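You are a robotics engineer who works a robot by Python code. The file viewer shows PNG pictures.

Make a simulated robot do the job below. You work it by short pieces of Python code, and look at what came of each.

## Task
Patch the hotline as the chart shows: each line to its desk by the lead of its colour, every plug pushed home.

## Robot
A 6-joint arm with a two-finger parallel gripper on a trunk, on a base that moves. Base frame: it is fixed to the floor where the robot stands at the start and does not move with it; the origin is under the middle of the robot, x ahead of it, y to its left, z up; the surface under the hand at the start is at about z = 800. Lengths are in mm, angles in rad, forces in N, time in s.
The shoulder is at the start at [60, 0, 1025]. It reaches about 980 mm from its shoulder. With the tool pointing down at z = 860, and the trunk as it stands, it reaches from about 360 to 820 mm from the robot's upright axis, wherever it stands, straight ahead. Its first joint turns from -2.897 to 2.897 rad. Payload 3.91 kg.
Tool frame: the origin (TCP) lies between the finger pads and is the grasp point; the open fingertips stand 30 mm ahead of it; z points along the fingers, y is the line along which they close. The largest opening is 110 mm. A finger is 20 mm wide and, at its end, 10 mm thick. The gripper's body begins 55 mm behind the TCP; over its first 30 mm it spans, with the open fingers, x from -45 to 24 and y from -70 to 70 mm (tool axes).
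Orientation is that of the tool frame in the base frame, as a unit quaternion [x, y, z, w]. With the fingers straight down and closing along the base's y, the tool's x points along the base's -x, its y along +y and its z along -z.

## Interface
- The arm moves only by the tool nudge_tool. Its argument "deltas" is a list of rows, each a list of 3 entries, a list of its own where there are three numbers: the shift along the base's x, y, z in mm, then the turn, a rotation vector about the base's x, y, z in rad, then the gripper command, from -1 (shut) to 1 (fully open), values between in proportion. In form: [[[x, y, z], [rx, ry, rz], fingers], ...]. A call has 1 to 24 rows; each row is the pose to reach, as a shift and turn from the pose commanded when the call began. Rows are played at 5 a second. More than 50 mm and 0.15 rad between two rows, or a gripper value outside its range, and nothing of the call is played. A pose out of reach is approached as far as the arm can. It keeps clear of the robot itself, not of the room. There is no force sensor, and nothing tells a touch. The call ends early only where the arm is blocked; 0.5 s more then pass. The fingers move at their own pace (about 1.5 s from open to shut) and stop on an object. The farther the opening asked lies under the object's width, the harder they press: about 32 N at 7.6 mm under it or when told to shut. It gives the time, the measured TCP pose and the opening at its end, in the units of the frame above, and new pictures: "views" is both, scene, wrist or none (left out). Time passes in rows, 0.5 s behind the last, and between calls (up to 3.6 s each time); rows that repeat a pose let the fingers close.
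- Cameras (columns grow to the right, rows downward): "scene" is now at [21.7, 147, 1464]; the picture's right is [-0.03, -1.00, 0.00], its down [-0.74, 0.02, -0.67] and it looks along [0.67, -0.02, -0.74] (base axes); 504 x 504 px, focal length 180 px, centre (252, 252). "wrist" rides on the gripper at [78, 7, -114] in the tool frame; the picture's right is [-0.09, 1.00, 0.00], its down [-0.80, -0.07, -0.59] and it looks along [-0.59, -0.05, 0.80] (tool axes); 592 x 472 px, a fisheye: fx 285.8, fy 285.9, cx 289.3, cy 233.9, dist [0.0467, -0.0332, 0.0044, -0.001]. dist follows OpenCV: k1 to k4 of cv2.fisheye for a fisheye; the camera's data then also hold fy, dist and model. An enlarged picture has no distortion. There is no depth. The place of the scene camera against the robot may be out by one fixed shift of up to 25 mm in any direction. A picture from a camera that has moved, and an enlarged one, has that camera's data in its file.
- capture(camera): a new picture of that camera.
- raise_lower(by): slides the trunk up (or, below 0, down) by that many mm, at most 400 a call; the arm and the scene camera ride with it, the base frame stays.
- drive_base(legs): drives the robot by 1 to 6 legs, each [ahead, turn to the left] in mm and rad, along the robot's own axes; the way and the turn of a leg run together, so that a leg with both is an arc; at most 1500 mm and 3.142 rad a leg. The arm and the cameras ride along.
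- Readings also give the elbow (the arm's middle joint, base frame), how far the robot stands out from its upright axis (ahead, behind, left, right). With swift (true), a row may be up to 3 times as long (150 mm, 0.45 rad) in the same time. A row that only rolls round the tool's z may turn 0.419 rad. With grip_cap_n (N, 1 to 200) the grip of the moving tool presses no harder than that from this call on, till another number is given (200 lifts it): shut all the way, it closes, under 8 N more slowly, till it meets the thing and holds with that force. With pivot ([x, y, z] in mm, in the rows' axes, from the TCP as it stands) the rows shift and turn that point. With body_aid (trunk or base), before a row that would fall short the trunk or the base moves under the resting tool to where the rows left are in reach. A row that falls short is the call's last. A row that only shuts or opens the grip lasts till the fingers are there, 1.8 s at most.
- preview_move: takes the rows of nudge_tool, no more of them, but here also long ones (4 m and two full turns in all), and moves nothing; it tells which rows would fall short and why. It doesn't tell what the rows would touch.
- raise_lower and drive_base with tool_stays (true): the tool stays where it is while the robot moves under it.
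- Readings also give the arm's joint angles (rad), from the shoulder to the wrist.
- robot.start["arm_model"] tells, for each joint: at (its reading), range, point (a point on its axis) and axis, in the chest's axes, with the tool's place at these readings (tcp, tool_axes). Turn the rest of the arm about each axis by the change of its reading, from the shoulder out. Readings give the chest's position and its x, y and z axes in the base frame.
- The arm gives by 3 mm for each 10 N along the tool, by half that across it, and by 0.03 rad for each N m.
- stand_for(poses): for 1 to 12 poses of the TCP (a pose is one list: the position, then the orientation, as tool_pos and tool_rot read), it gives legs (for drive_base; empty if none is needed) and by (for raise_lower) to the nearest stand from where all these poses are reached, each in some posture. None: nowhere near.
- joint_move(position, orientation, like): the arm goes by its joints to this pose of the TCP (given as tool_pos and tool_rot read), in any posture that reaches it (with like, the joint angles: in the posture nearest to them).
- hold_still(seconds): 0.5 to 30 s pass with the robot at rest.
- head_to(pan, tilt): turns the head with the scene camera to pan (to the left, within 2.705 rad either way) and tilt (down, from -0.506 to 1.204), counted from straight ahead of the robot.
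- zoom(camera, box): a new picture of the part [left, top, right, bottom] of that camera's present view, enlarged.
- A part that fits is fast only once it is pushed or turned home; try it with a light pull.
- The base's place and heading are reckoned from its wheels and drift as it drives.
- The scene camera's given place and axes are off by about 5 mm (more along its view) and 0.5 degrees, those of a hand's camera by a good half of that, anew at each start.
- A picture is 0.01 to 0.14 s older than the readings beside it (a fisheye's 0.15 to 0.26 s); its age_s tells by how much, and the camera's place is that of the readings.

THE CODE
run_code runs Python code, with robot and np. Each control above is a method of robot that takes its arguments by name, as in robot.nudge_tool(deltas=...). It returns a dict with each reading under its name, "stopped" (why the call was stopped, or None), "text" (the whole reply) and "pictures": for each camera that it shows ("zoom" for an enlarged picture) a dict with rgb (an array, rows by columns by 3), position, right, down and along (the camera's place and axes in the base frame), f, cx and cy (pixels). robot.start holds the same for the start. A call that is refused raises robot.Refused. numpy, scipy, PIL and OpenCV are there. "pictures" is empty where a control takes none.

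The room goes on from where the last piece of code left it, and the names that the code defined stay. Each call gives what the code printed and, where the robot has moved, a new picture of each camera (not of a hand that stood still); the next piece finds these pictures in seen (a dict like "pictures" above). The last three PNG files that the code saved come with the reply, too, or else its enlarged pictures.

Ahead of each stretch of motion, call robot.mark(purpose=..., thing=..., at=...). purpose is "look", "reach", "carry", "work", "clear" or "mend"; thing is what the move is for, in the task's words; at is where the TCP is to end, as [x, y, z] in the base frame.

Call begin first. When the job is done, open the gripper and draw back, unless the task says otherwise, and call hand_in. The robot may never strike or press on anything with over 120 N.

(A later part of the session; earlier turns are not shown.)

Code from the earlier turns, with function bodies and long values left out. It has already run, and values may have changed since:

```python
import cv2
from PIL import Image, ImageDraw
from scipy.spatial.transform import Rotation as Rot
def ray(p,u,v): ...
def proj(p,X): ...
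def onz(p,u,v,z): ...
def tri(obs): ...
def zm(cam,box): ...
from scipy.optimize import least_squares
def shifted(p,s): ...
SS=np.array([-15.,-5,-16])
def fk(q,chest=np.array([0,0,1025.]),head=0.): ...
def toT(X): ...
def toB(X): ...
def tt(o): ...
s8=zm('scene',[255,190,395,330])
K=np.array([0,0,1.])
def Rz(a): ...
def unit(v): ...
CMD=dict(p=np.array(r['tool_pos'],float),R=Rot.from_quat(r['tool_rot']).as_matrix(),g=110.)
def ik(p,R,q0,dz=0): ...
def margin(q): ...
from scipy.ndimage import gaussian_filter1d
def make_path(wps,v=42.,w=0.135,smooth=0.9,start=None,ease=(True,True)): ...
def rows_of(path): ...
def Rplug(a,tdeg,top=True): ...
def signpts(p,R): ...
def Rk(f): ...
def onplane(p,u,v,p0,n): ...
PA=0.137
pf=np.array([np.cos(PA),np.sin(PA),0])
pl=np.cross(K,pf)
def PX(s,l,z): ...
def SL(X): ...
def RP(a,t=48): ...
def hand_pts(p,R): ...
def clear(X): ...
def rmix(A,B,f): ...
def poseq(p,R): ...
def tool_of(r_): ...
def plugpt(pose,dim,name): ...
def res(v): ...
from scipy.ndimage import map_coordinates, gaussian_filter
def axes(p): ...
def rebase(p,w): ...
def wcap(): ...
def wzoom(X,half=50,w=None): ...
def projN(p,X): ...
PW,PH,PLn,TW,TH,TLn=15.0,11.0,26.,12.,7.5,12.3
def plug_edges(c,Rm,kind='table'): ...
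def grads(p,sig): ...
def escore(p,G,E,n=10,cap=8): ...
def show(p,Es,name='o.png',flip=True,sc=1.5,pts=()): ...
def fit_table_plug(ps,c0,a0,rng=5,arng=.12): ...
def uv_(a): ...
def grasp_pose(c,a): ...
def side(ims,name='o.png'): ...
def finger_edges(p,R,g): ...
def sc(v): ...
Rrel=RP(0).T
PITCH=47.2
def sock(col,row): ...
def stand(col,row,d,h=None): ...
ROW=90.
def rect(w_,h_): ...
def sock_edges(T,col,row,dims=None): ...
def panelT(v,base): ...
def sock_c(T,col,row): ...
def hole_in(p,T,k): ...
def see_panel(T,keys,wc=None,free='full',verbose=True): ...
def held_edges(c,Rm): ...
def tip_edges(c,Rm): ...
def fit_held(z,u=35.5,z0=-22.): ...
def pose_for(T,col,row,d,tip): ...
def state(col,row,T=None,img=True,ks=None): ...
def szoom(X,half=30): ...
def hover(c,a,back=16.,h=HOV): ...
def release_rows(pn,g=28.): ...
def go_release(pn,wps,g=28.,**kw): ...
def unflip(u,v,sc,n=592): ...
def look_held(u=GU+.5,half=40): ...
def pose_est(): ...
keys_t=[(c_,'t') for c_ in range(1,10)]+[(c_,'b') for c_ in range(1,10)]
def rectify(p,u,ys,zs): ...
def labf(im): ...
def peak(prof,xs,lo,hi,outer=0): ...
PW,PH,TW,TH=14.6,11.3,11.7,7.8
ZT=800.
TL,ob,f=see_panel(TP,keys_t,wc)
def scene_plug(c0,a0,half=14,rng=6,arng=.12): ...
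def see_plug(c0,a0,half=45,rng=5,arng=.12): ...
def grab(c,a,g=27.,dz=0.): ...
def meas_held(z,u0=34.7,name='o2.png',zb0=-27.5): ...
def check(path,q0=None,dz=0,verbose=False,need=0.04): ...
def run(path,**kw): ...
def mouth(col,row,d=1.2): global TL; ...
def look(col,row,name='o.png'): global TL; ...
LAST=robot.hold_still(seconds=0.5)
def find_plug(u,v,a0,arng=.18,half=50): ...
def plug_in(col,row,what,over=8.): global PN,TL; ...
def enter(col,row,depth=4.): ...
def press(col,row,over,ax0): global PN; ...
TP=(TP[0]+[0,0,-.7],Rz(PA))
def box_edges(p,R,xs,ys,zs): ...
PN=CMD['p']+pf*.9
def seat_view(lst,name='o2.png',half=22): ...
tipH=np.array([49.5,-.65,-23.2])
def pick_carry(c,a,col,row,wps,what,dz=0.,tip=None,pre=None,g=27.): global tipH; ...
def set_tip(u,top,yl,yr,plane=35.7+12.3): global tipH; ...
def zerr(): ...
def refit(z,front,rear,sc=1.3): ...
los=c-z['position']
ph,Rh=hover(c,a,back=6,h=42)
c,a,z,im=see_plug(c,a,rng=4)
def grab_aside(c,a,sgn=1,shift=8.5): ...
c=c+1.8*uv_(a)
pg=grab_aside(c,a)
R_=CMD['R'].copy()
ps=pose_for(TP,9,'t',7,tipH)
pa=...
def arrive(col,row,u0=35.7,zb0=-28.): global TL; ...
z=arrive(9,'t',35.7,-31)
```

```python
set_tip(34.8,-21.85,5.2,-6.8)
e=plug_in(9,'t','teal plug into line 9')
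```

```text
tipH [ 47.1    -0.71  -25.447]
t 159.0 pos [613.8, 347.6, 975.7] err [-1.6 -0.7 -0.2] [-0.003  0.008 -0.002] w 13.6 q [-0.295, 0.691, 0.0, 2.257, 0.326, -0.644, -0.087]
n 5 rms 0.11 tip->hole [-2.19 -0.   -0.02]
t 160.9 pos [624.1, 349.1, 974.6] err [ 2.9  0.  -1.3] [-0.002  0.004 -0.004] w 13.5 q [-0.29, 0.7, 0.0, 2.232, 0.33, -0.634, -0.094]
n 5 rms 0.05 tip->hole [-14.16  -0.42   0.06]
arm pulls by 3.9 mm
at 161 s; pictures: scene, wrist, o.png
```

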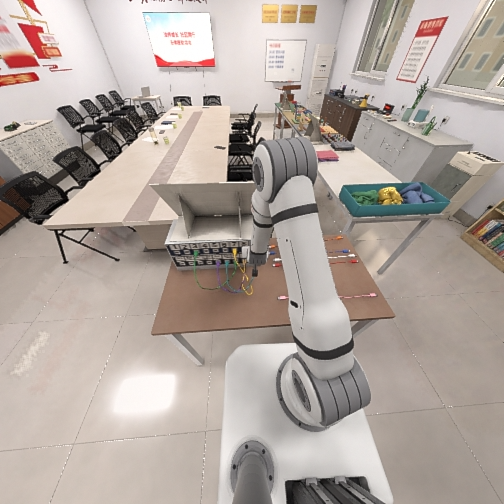

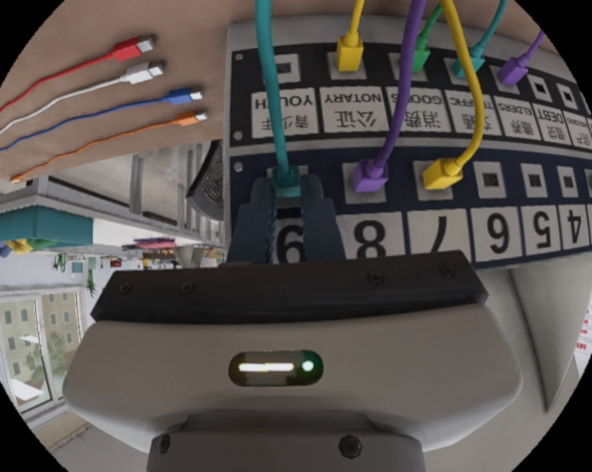

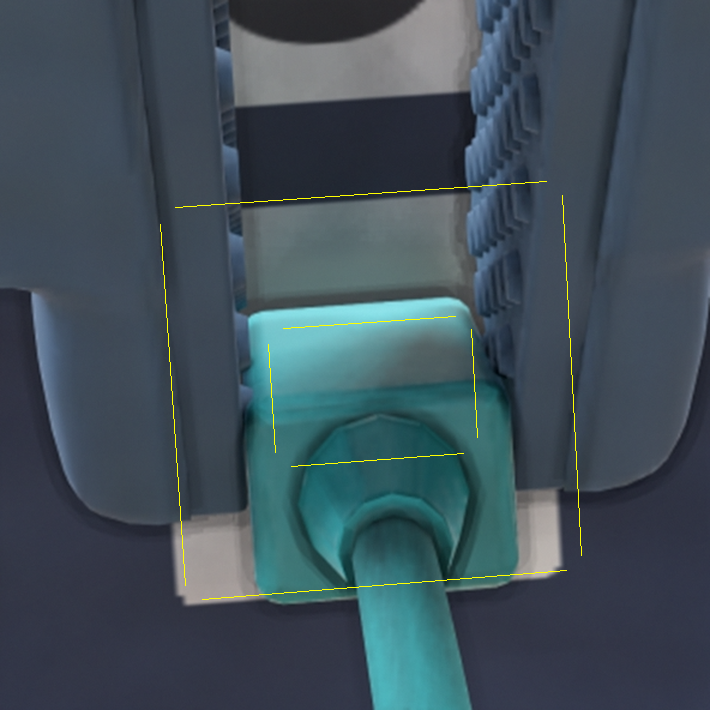

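```python
def rect_panel(p,T,ls,zs_):
    Y,Z=np.meshgrid(ls,zs_);X=T[0]+np.stack([np.zeros_like(Y),Y,Z],-1)@T[1].T
    uv=projN(p,X).astype(np.float32);return cv2.remap(np.ascontiguousarray(p['rgb']),uv[...,0],uv[...,1],cv2.INTER_CUBIC)
wc=wcap();pz=wzoom(TL[0]+TL[1]@[0,-110,65],130,wc)
ls=np.arange(-20,-235,-.18);zz_=np.arange(150,-30,-.18)
im=Image.fromarray(rect_panel(pz,TL,ls,zz_));d=ImageDraw.Draw(im)
for z_ in range(-30,151,10): d.line([0,(150-z_)/.18,14,(150-z_)/.18],fill='yellow');d.text((16,(150-z_)/.18-5),str(z_),fill='yellow')
for l_ in range(-20,-236,-10): d.line([(-20-l_)/.18,0,(-20-l_)/.18,12],fill='yellow');d.text(((-20-l_)/.18-10,14),str(l_),fill='yellow')
im.save('o.png')
```

```text
at 161 s; pictures: o.png
```

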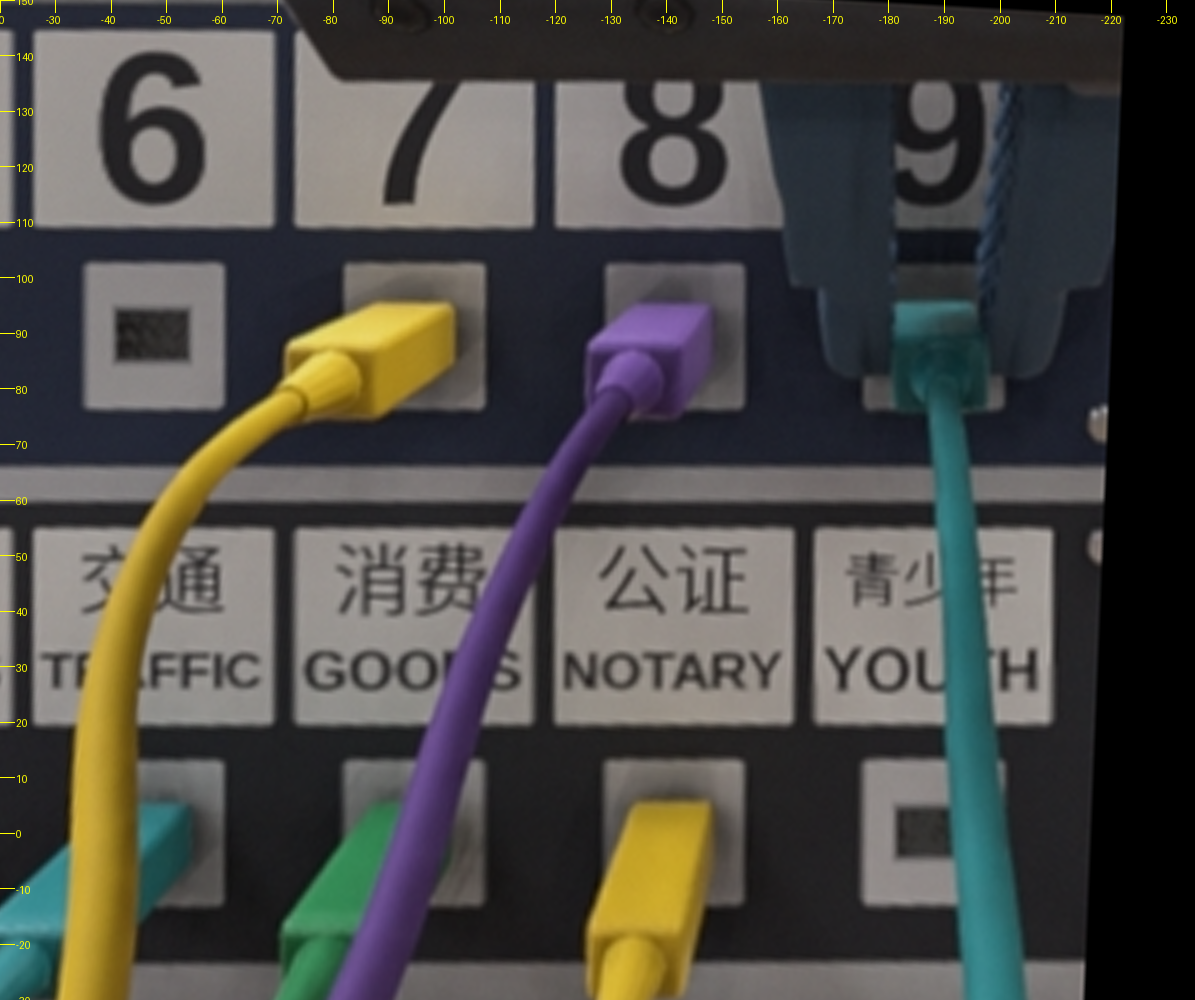

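```python
BW,BH=25.7,26.3
def model_pts():
    P=[];N=[]
    for col in range(1,10):
        l0=(5-col)*PITCH
        for z0 in (0,ROW):
            for (cz,w_,h_) in ((z0,BW,BH),(z0+37.35,43.5,35.7)):
                for t in (-.35,-.12,.12,.35):
                    for s_ in (1,-1):
                        P.append([0,l0+s_*w_/2,cz+t*h_]);N.append([0,s_,0])
                        P.append([0,l0+t*w_,cz+s_*h_/2]);N.append([0,0,s_])
    return np.array(P),np.array(N,float)
MP,MN=model_pts()
def panel_pics(wc):
    return [rebase(zm('wrist',b),wc[0]) for b in ([215,105,365,255],[85,105,235,255],[345,105,495,255],[140,20,290,170],[290,20,440,170])]
def edge_obs(pics,T,rng):
    ob=[];ts=np.arange(-rng-1.2,rng+1.21,.1)
    for p in pics:
        lab=cv2.cvtColor(np.ascontiguousarray(p['rgb']),cv2.COLOR_RGB2LAB).astype(float)
        X=T[0]+MP@T[1].T;Nn=MN@T[1].T;Tn=np.cross(Nn,T[1][:,0]);uv=projN(p,X)
        ok=(uv>25).all(1)&(uv<567).all(1)&((X-p['position'])@p['along']>0)
        for i in np.where(ok)[0]:
            S=X[i]+ts[:,None,None]*Nn[i]+np.array([-.8,0,.8])[None,:,None]*Tn[i];q=projN(p,S)
            if q.min()<0 or q.max()>591: continue
            pr=np.stack([map_coordinates(lab[...,k],[q[...,1],q[...,0]],order=1).mean(1) for k in range(3)],1)
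            g=-gaussian_filter1d(pr[:,0],1.5,order=1);j=np.argmax(g[12:-12])+12
            a_=pr[j-10:j-5].mean(0);b_=pr[j+5:j+10].mean(0)
            if a_[0]-b_[0]<35 or b_[0]>85 or np.hypot(a_[1]-128,a_[2]-128)>14 or np.hypot(b_[1]-128,b_[2]-128)>26: continue
            if g[j]<.12*(a_[0]-b_[0]): continue
            den=g[j-1]-2*g[j]+g[j+1];t=ts[j]+(.1*.5*(g[j-1]-g[j+1])/den if den<0 else 0)
            d=X[i]+t*Nn[i]-p['position'];ob.append((i,d/np.linalg.norm(d)))
    return ob
def fit_panel(T,wc,first=3.5):
    pics=panel_pics(wc);cam=wc[1]['position']
    for rng in (first,1.2):
        ob=edge_obs(pics,T,rng);I=np.array([o[0] for o in ob]);D=np.array([o[1] for o in ob])
        def res(v):
            o,Rm=panelT(v,T);n=Rm[:,0];X=cam+D*(((o-cam)@n)/(D@n))[:,None]
            return np.r_[((((X-o)@Rm)-MP[I])*MN[I]).sum(1),v*[.003,.003,.003,1,1,1]]
        f=least_squares(res,np.zeros(6),loss='soft_l1',f_scale=.15);f=least_squares(res,f.x,loss='cauchy',f_scale=.15);T=panelT(f.x,T)
    r_=f.fun[:-6];return T,(np.abs(r_)<.35).sum(),np.sqrt(np.mean(r_[np.abs(r_)<.35]**2)),len(r_)
def look(col,row,name='o.png'):
    global TL
    wc=wcap();TL,n,rms,na=fit_panel(TL,wc)
    tipc=CMD['p']+CMD['R']@Rrel@tipH;e=Rz(PA).T@(sock_c(TL,col,row)-tipc)
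    z=wzoom(tipc,30,wc)
    print('edges',n,'/',na,'rms',rms.round(2),'tip->hole',e.round(2))
    show(z,[(sock_edges(TL,col,row),'yellow')],name,sc=1.2)
    return e
def arrive(col,row,u0=35.7,zb0=-28.):
    global TL
    wc=wcap();TL,n,rms,na=fit_panel(TP,wc,4.5)
    print('edges',n,'/',na,'rms',rms.round(2),'hole in hand',(Rrel.T@CMD['R'].T@(sock_c(TL,col,row)-CMD['p'])).round(2),'rot',Rot.from_matrix(Rz(PA).T@TL[1]).as_rotvec().round(3))
    z=wzoom(CMD['p']+CMD['R']@Rrel@[u0,0,-21],30,wc);meas_held(z,u0,'o.png',zb0);return z
import time;t0=time.time()
e=look(9,'t');print(time.time()-t0,TL[0],Rot.from_matrix(TL[1]).as_rotvec())
seat_view([(6,'b'),(8,'b'),(8,'t')])
```

```text
edges 179 / 186 rms 0.12 tip->hole [-12.3    0.4   -0.84]
11.450982809066772 [630.793 541.258 860.847] [ 0.007 -0.005  0.134]
at 161 s; pictures: o.png, o2.png
```

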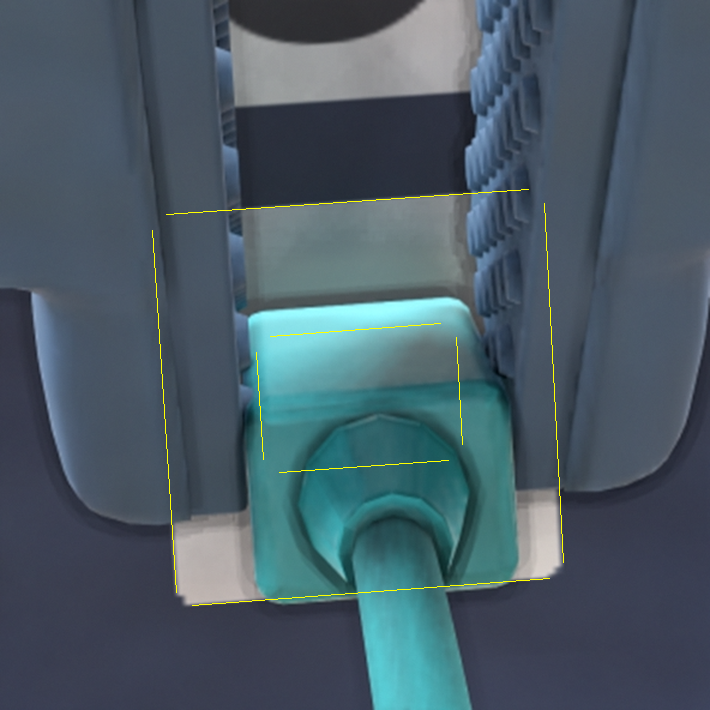

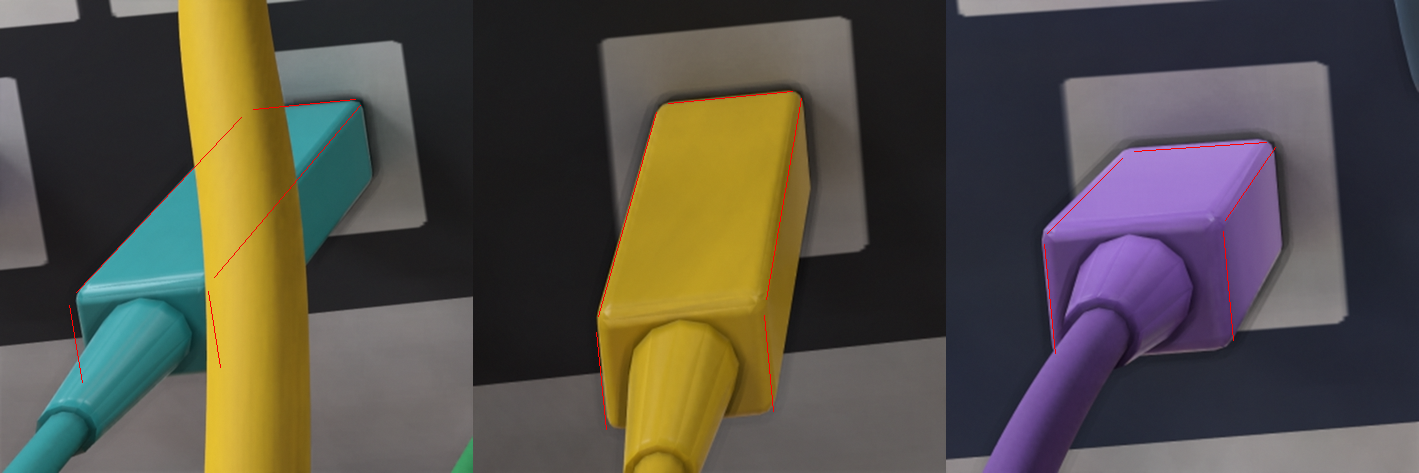

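```python
MP[:,2]-=0.15
TP=(TL[0]+pf*2.0+[0,0,.9],Rz(PA));print(TP[0])
cP=PX(212,-304,ZT+PH/2);aP=1.72
ph,Rh=hover(cP,aP,back=12,h=55)
pa=go_release(PN,[(PX(110,-275,1000),RP(PA+.6),28),(ph+[25,10,35],RP(aP-.25),28),(ph,Rh,28,.6)])
check(pa)
robot.mark(purpose='reach',thing='pink lead',at=[float(v) for v in grasp_pose(cP,aP)[0]])
run(pa);pose_est()
c,a,z,im=see_plug(cP,aP,rng=8,arng=.18)
s=szoom(PX(120,-40,850),50);show(s,[],'o2.png',False,1.7)
```

```text
[632.775 541.531 861.747]
rows 19 min margin 0.15 (row 7) maxstep 0.28 err 0.0000 min|q6| 0.64 end [ 0.51  0.96  0.    2.08 -2.2  -0.9   0.11]
t 165.3 pos [469.5, 157.8, 881.3] err [-1.3 -1.7 -1.3] [-0.006  0.     0.003] w 27.8 q [0.508, 0.96, 0.0, 2.079, -2.201, -0.888, 0.113]
err tool [-1.3 -1.7 -1.3] cam [-0.7 -2.5 -1.1] fk [-1.  -1.2 -1.4]
plug [466.7 209.1 805.6] 1.76 score 2.54 SL [ 209. -301.  806.] vs guess [ 2.8 -3.4  0. ]
at 165 s; pictures: scene, wrist, o.png, o2.png
```

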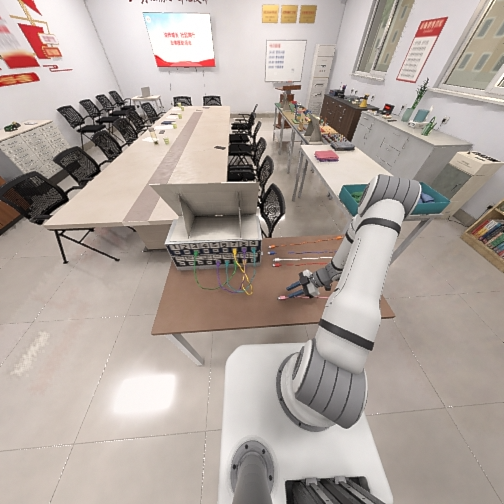

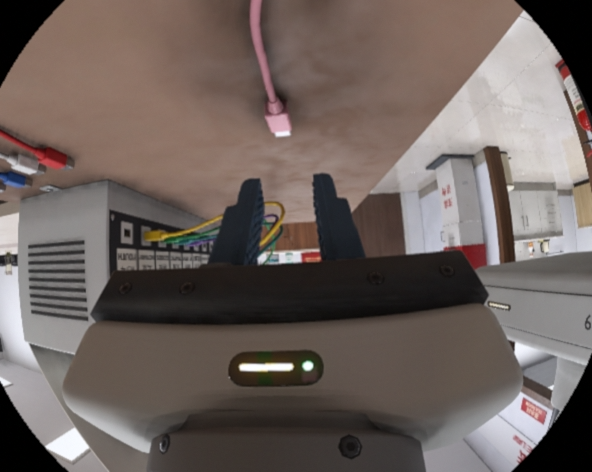

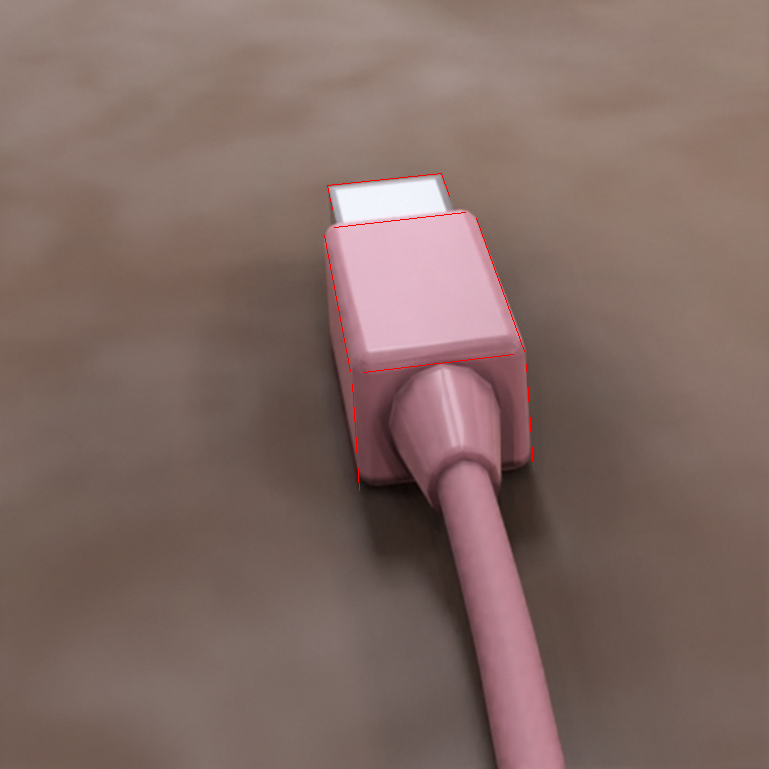

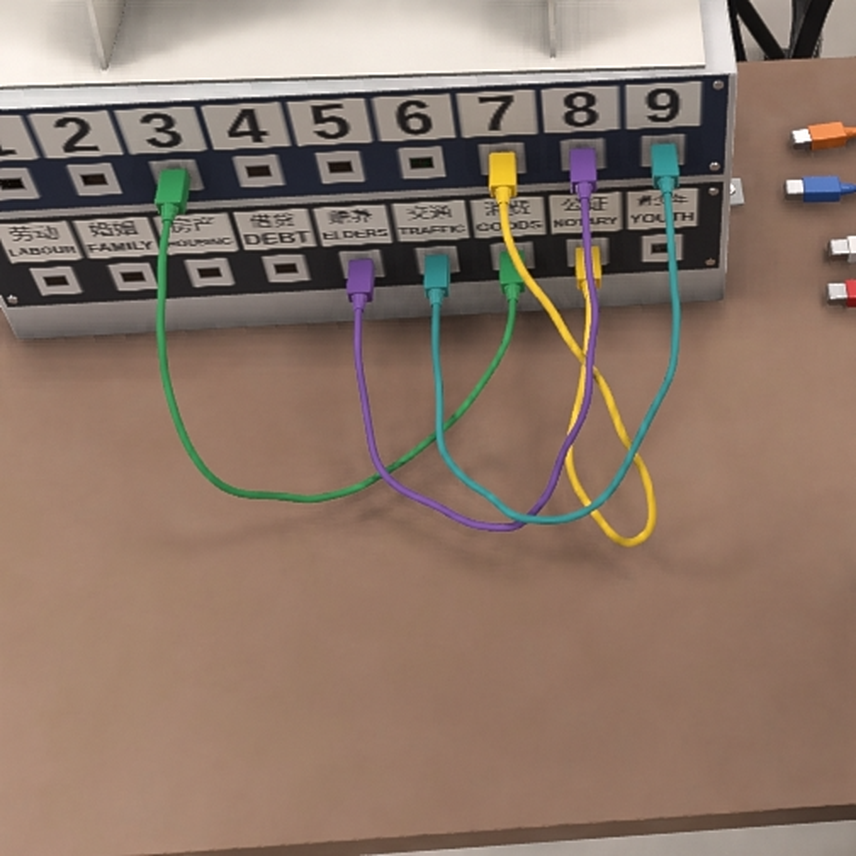

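```python
z=pick_carry(c,a,3,'b',lambda pg,R_,ps:[(pg+[-12,10,32],R_,0,.6),(PX(278,-200,868),RP(PA+1.7),0),(PX(296,-40,872),RP(PA+1.58),0),(PX(300,110,890),RP(PA+1.45),0),(PX(290,215,915),RP(PA+1.1),0),(PX(180,165,930),RP(PA+.35),0),(ps-pf*45+pl*36+[0,0,18],RP(PA),0),(ps-pf*5+pl*30,RP(PA),0,.6),(ps,RP(PA),0,.35)],'pink lead',dz=.3,tip=np.array([49.5,-.4,-23.2]))
```

```text
rows 30 min margin 0.14 (row 9) maxstep 0.21 err 0.0000 min|q6| 0.63 end [-0.84  1.04  0.    1.74  1.14 -0.63 -0.45]
t 167.3 pos [472.2, 174.4, 828.2] err [-1.  -0.6  0.3] [-0.004  0.002 -0.   ] w 14.0 q [0.463, 1.098, 0.0, 2.0, -2.157, -0.857, 0.052]
t 170.6 pos [319.3, 637.6, 899.3] err [ 0.4 -2.7  0.4] [-0.005  0.003  0.003] w 14.0 q [-0.899, 0.892, 0.0, 2.257, -0.463, -0.84, -0.002]
t 174.2 pos [564.5, 627.4, 884.7] err [ 0.6 -0.3 -0.2] [-0.005  0.002 -0.003] w 14.0 q [-0.845, 1.04, 0.0, 1.737, 1.161, -0.628, -0.463]
edges 103 / 112 rms 0.13 hole in hand [ 55.72  -2.06 -25.77] rot [0.008 0.009 0.002]
held: edges 7.36 -7.32 width 14.68 -> u 38.4; bottom -27.68
at 174 s; pictures: scene, wrist, o.png
```

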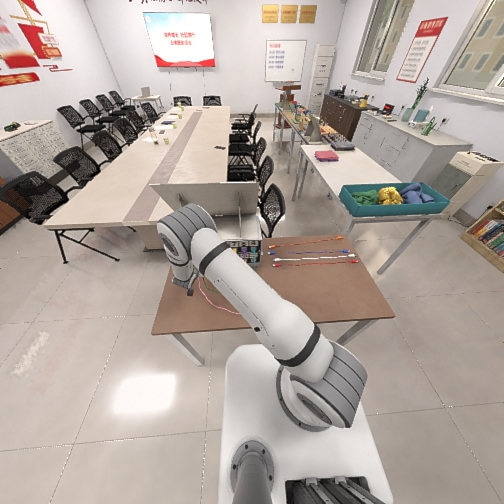

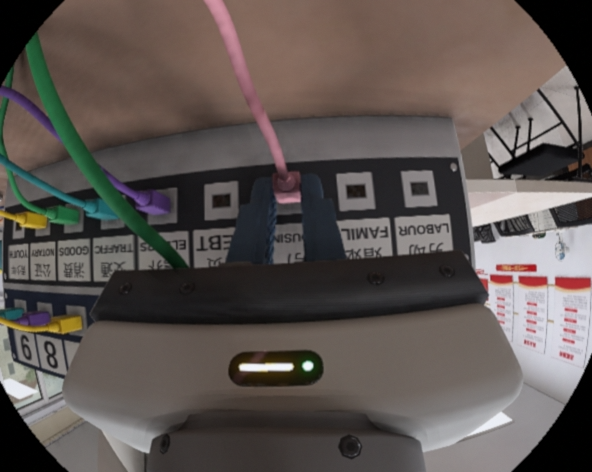

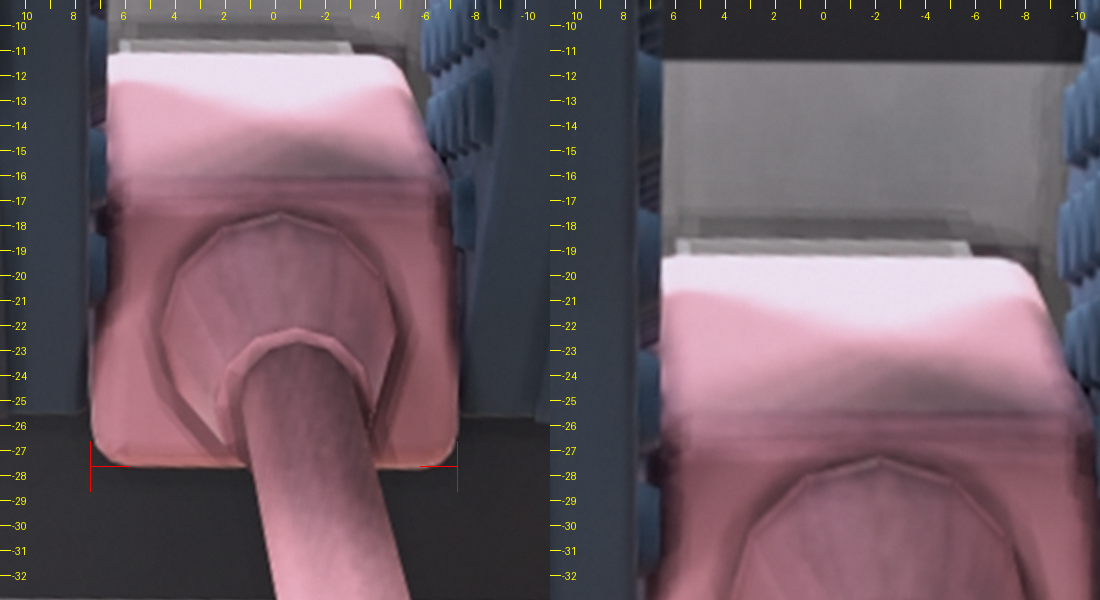

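```python
set_tip(38.2,-18.6,5.9,-5.85)
robot.mark(purpose='work',thing='pink plug into HOUSING',at=[float(v) for v in pose_for(TL,3,'b',-TLn,tipH)])
e=mouth(3,'b',2.0)
```

```text
tipH [ 50.5    -0.024 -22.92 ]
t 175.2 pos [568.9, 624.3, 881.5] err [ 1.6 -1.8 -0.6] [-0.005  0.002 -0.003] w 14.0 q [-0.836, 1.049, 0.0, 1.733, 1.145, -0.628, -0.454]
edges 103 / 111 rms 0.12 tip->hole [2.69 1.13 0.15]
at 175 s; pictures: scene, wrist, o.png
```

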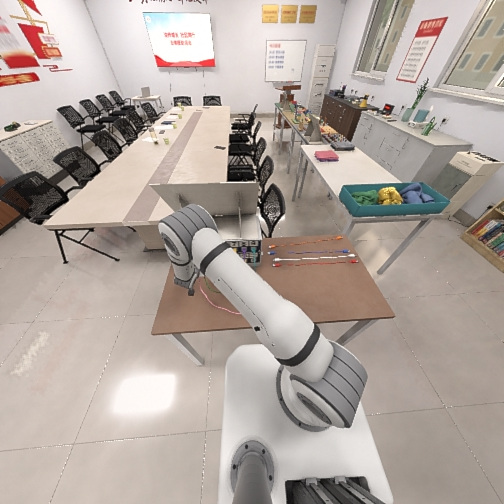

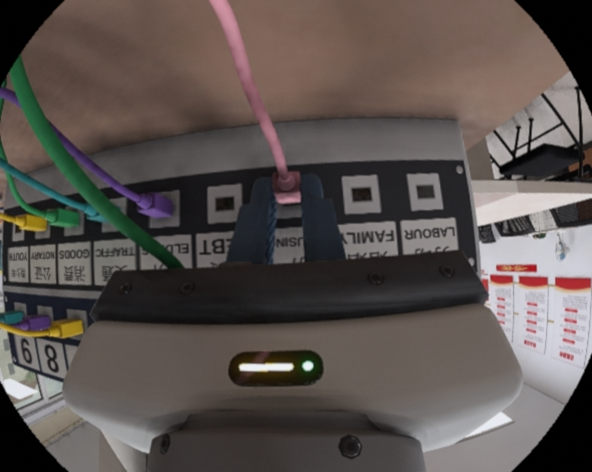

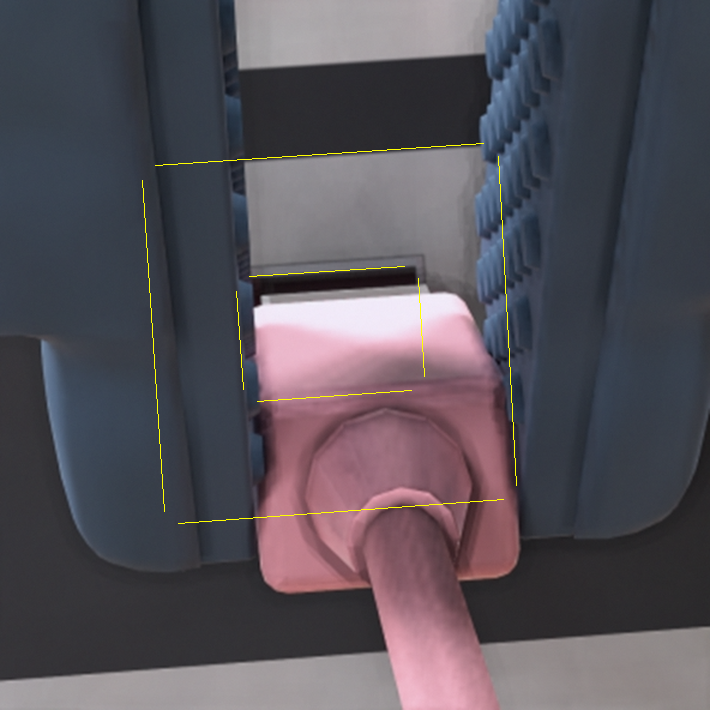

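```python
def enter(col,row,depth=4.):
    p0=CMD['p'].copy();d0=(pose_for(TL,col,row,0,tipH)-p0)@pf
    ds=[d0*.8,d0*.45,0.2,-depth*.62,-depth]
    run([(pose_for(TL,col,row,d,tipH),RP(PA),0) for d in ds])
    return look(col,row)
TL=(TL[0]-pf*.5-pl*.15,TL[1])
e=plug_in(3,'b','pink plug into HOUSING')
```

```text
t 176.5 pos [572.8, 626.3, 881.8] err [-1.  -1.7 -0.4] [-0.005  0.002 -0.003] w 14.0 q [-0.831, 1.054, 0.0, 1.716, 1.154, -0.621, -0.469]
edges 101 / 111 rms 0.13 tip->hole [-2.53 -0.13  0.04]
t 178.5 pos [583.0, 627.6, 882.1] err [ 3.4 -1.1 -0.2] [-0.003  0.002 -0.007] w 14.0 q [-0.82, 1.059, 0.0, 1.695, 1.157, -0.614, -0.487]
edges 107 / 117 rms 0.13 tip->hole [-12.42   0.09  -0.02]
arm pulls by 2.1 mm
at 178 s; pictures: scene, wrist, o.png
```

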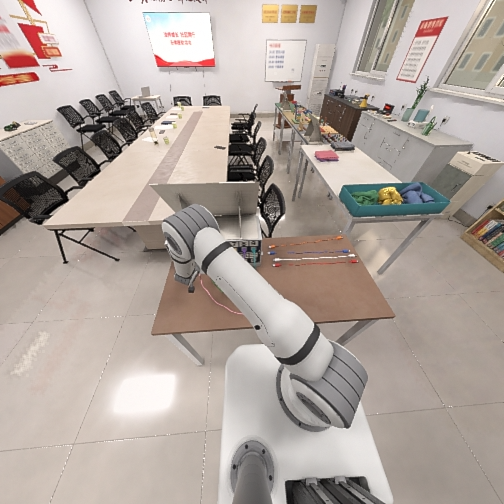

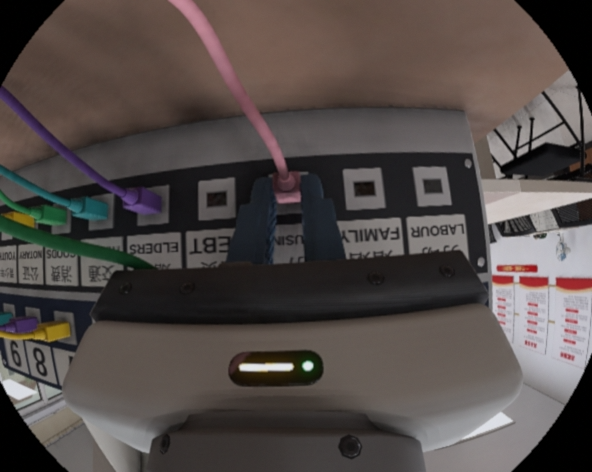

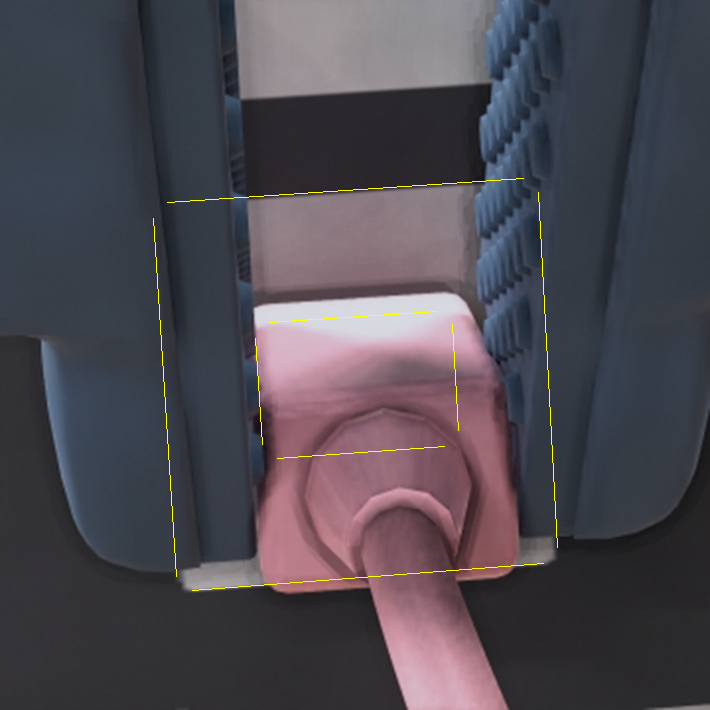

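```python
s=szoom(PX(240,-70,800),45)
```

```text
at 178 s; pictures: 1029_zoom.png
```

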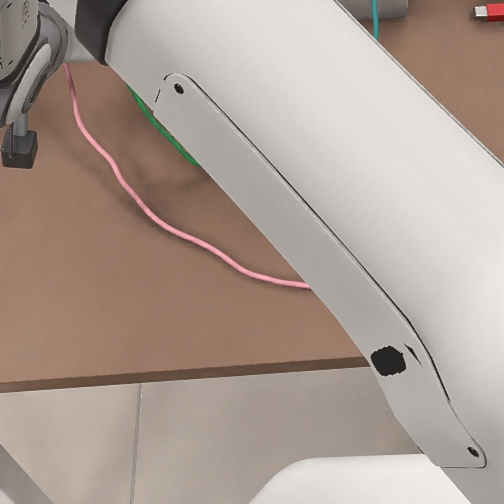

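```python
print([SL(onz(s,u,v,803)).round(0) for u,v in [(160,222),(240,272),(308,286)]])
cE=PX(272,-200,ZT+PH/2);aa=PA-np.pi/2-.08
ph,Rh=hover(cE,aa,back=14,h=58)
pa=go_release(PN,[(PX(150,105,930),RP(PA-.1),28),(PX(245,0,935),RP(PA-1.1),28),(ph+[6,14,12],RP(aa+.1),28),(ph,Rh,28,.5)])
check(pa)
robot.mark(purpose='reach',thing='free end of the pink lead',at=[float(v) for v in grasp_pose(cE,aa)[0]])
run(pa);pose_est()
```

```text
[array([208.,  10., 803.]), array([258., -59., 803.]), array([ 273., -115.,  803.])]
rows 21 min margin 0.42 (row 20) maxstep 0.14 err 0.0000 min|q6| 0.61 end [-0.76  0.95  0.    2.08  2.44 -0.92 -0.1 ]
t 183.2 pos [387.4, 349.7, 886.7] err [-0.1  0.6  1.1] [ 0.005 -0.    -0.003] w 28.0 q [-0.763, 0.953, 0.0, 2.08, 2.438, -0.915, -0.096]
err tool [-0.1  0.6  1.1] cam [ 1.4 -3.1 -0.9] fk [ 0.5 -0.1 -0.9]
at 183 s; pictures: scene, wrist
```

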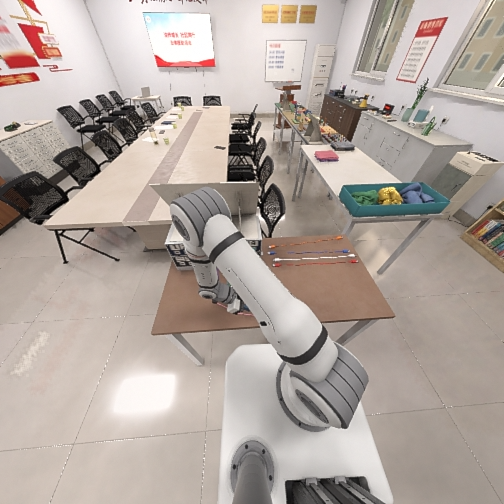

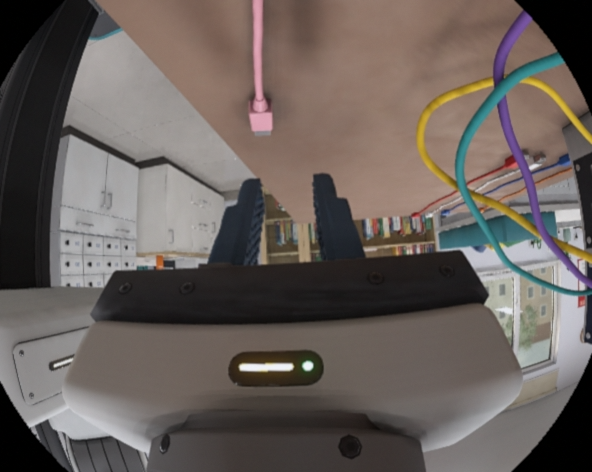

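```python
c,a,z,im=find_plug(262,129,aa-.1,half=45)
```

```text
plug [373.5 297.  805.6] -1.62 score 2.75 SL [ 289. -201.  806.] vs guess [2.8 0.2 0. ]
at 183 s; pictures: o.png
```

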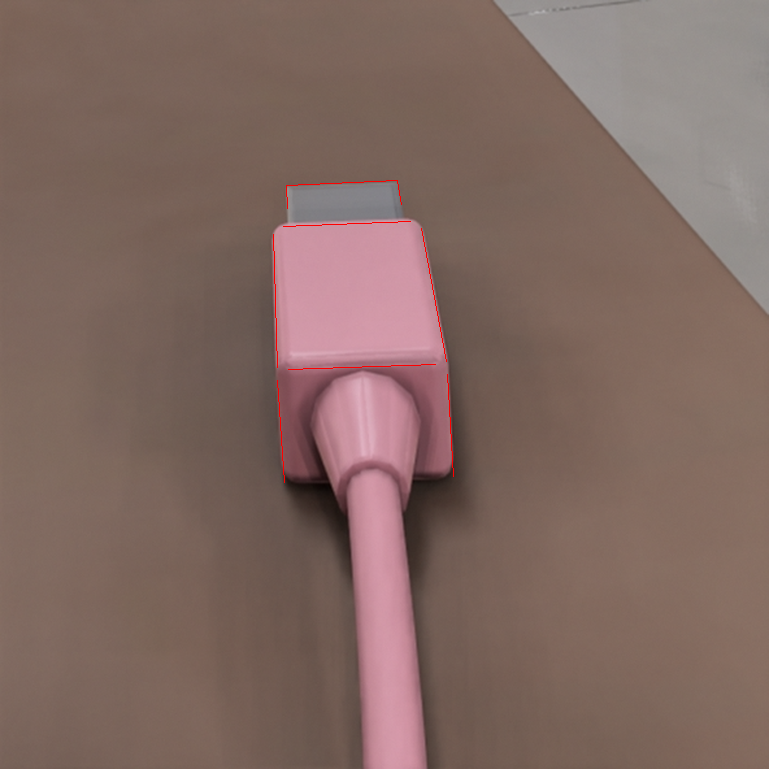

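```python
z=pick_carry(c+1.5*uv_(a),a,6,'t',lambda pg,R_,ps:[(pg+[6,3,50],R_,0,.6),(PX(235,-140,970),RP(PA-1.35),0),(PX(150,-70,1000),RP(PA-.5),0),(ps-pf*30+[0,0,2],RP(PA),0),(ps,RP(PA),0,.35)],'free end of the pink lead')
seat_view([(3,'b'),(3,'t'),(9,'t')])
```

```text
rows 21 min margin 0.34 (row 14) maxstep 0.19 err 0.0000 min|q6| 0.61 end [-0.62  0.74  0.    2.11  0.79 -0.61 -0.28]
t 185.4 pos [376.4, 330.7, 826.6] err [ 1.2  0.6 -1. ] [-0.003  0.     0.004] w 13.9 q [-0.73, 1.098, 0.0, 2.032, 2.452, -0.848, -0.01]
t 189.7 pos [586.2, 487.9, 974.8] err [1.5 0.3 0.4] [-0.003  0.002 -0.002] w 13.9 q [-0.618, 0.74, 0.0, 2.105, 0.805, -0.604, -0.293]
edges 385 / 426 rms 0.11 hole in hand [ 56.4   -0.78 -25.98] rot [ 0.009 -0.    -0.   ]
held: edges 7.48 -7.44 width 14.92 -> u 36.0; bottom -28.08
at 190 s; pictures: scene, wrist, o.png, o2.png
```

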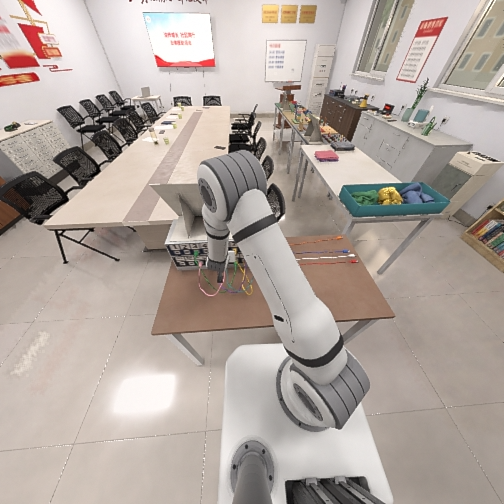

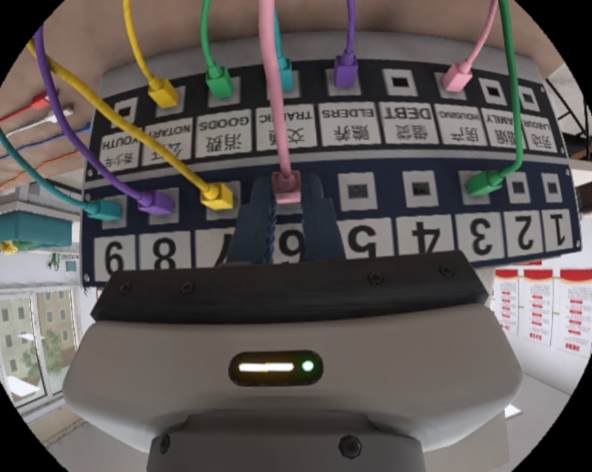

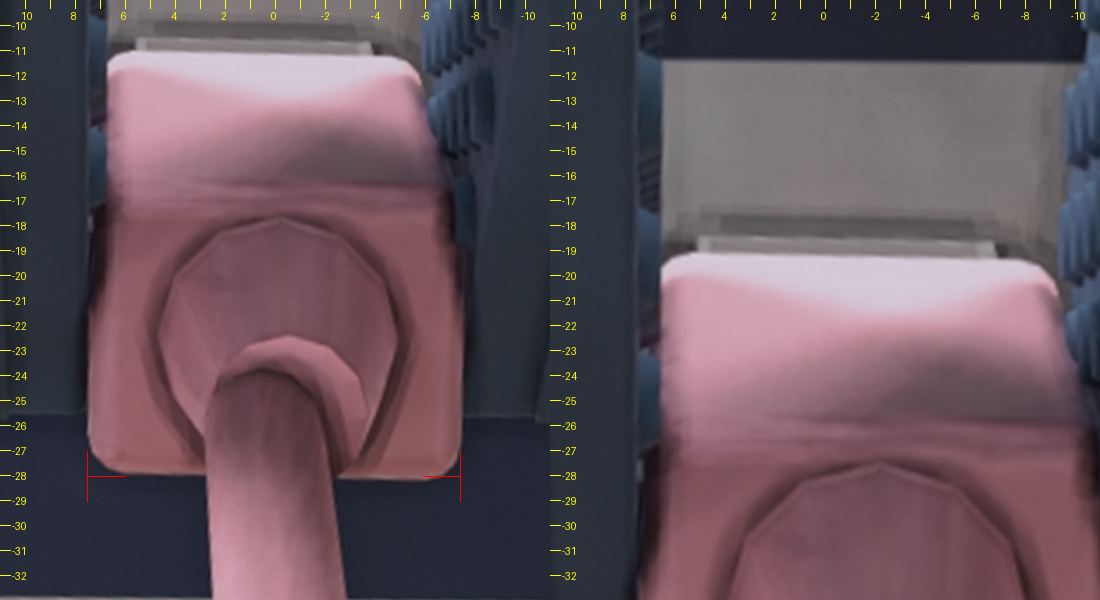

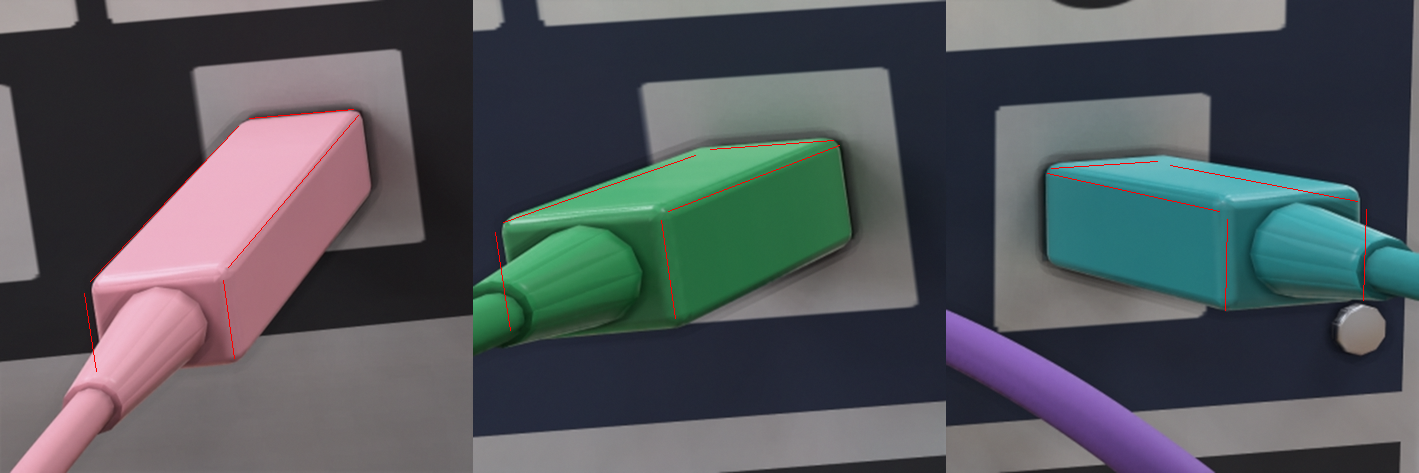

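```python
set_tip(36.0,-18.5,5.1,-6.8)
TP=(TP[0]+[0,0,-2.2],TP[1])
TL=(TL[0]+[0,0,.35],TL[1])
e=plug_in(6,'t','pink plug into line 6')
```

```text
tipH [ 48.3    -0.813 -22.362]
t 191.0 pos [595.9, 488.4, 969.7] err [-1.3 -0.9 -1.5] [-0.004  0.01  -0.001] w 13.9 q [-0.602, 0.757, 0.0, 2.073, 0.805, -0.585, -0.307]
edges 369 / 407 rms 0.11 tip->hole [-3.15 -0.1   0.82]
NOT ENTERED?
at 191 s; pictures: scene, wrist, o.png
```

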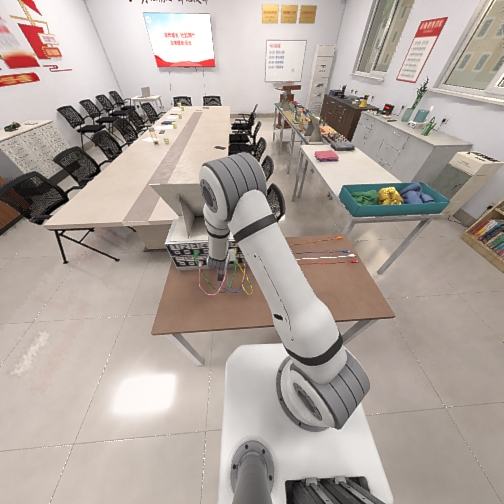

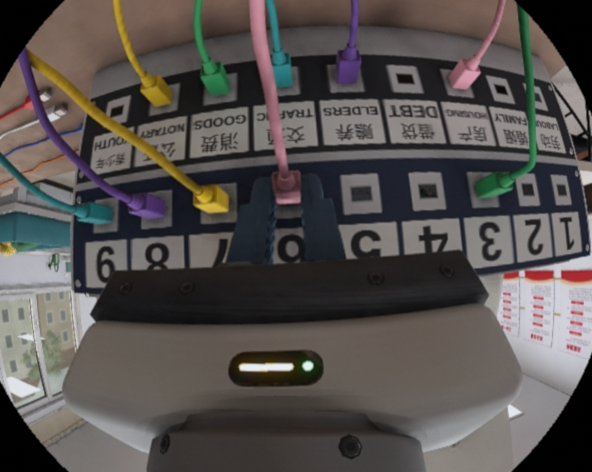

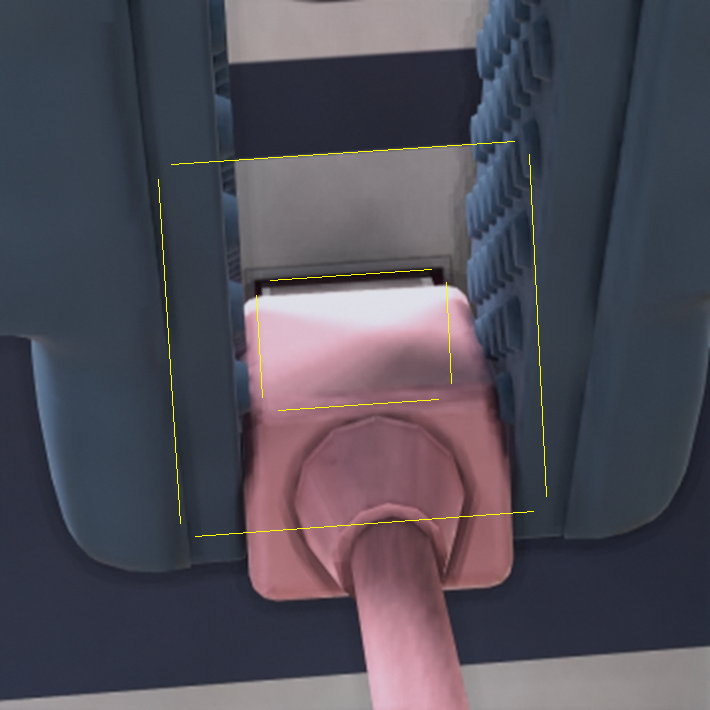

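```python
ax0=sock_c(TL,6,'t')@pf-1.3
e=press(6,'t',8.,ax0)
```

```text
t 192.9 pos [605.2, 489.2, 972.0] err [ 2.2 -0.8 -0. ] [-0.003  0.006 -0.003] w 13.9 q [-0.593, 0.764, 0.0, 2.056, 0.801, -0.579, -0.316]
edges 340 / 378 rms 0.11 tip->hole [-12.76   0.31   0.49]
arm pulls by 2.5 mm
at 193 s; pictures: scene, wrist, o.png
```

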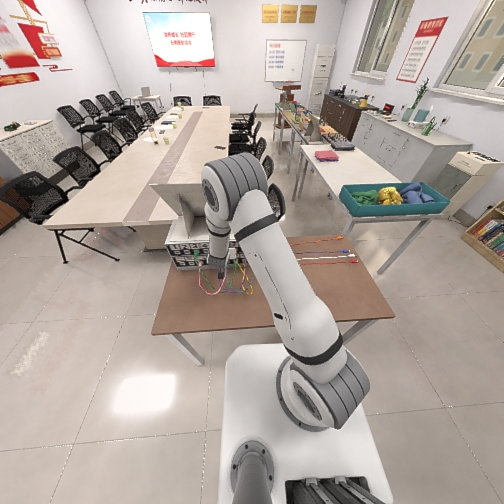

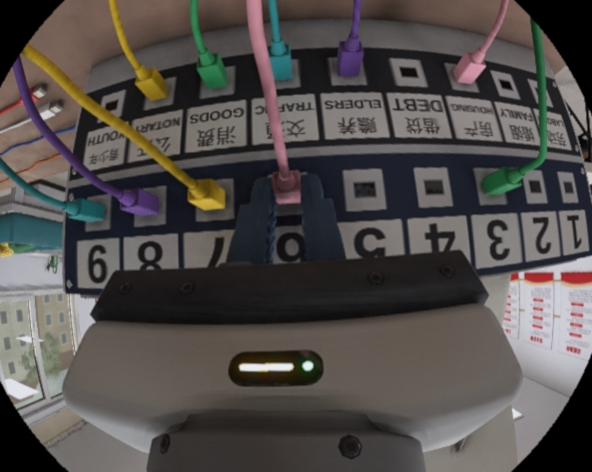

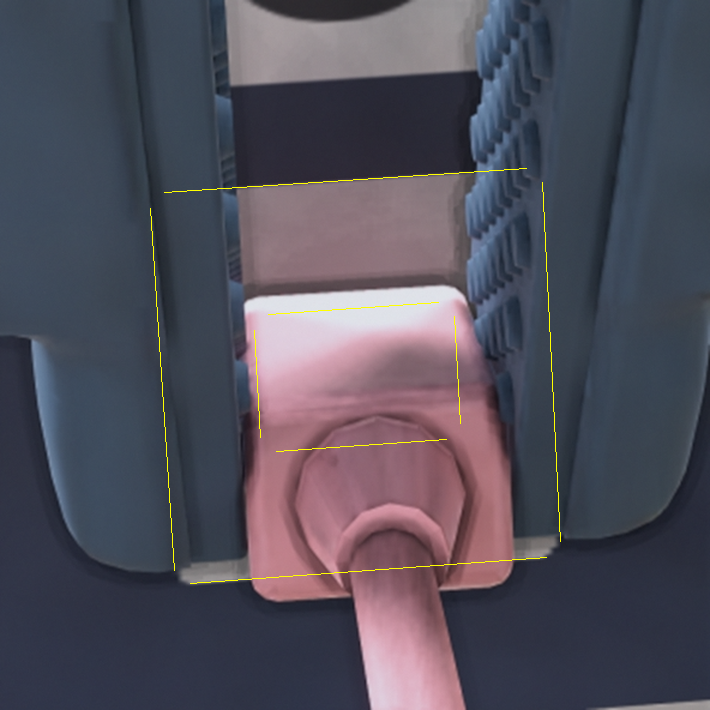

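```python
S8c=dict(s8);S8c['position']=np.array(s8['position'])+Rot.from_rotvec([0,0,0.1]).apply(SS)+[-.3,3,0]
def from_s8(f,r_):
    f0=onz(S8c,*f,ZT+PH);r0=onz(S8c,*r_,ZT+PH);return np.array([f0[0],f0[1],ZT+PH/2]),np.arctan2(*(f0-r0)[[1,0]])
cR,aR=from_s8((82,197),(101,196.5));cW,aW=from_s8((83,178),(101,177));print(cR,aR,cW,aW)
aR=1.70
ph,Rh=hover(cR,aR,back=12,h=55)
pa=go_release(PN,[(PX(105,-140,1020),RP(PA+.35),28),(PX(70,-280,990),RP(PA+1.0),28),(ph+[-8,8,30],RP(aR-.15),28),(ph,Rh,28,.5)])
check(pa)
robot.mark(purpose='reach',thing='red lead',at=[float(v) for v in grasp_pose(cR,aR)[0]])
run(pa);pose_est()
c,a,z,im=see_plug(cR,aR,rng=7,arng=.12)
s=szoom(PX(120,-10,850),50);show(s,[],'o2.png',False,1.7)
```

```text
[669.783 231.838 805.65 ] 1.6776114300533989 [707.834 229.435 805.65 ] 1.7202054005884537
rows 19 min margin 0.15 (row 7) maxstep 0.33 err 0.0000 min|q6| 0.58 end [ 0.34  1.15  0.    1.43 -2.27 -1.13  0.58]
t 197.1 pos [677.5, 186.3, 880.9] err [ 1.7  0.8 -1.7] [0.    0.    0.003] w 27.9 q [0.335, 1.157, 0.0, 1.422, -2.269, -1.133, 0.583]
err tool [ 1.7  0.8 -1.7] cam [ 1.  -0.9  0.3] fk [ 0.6  0.5 -1.1]
plug [670.2 232.6 805.6] 1.698 score 2.72 SL [   4. -306.  806.] vs guess [ 0.7 -0.6  0. ]
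at 197 s; pictures: scene, wrist, o.png, o2.png
```

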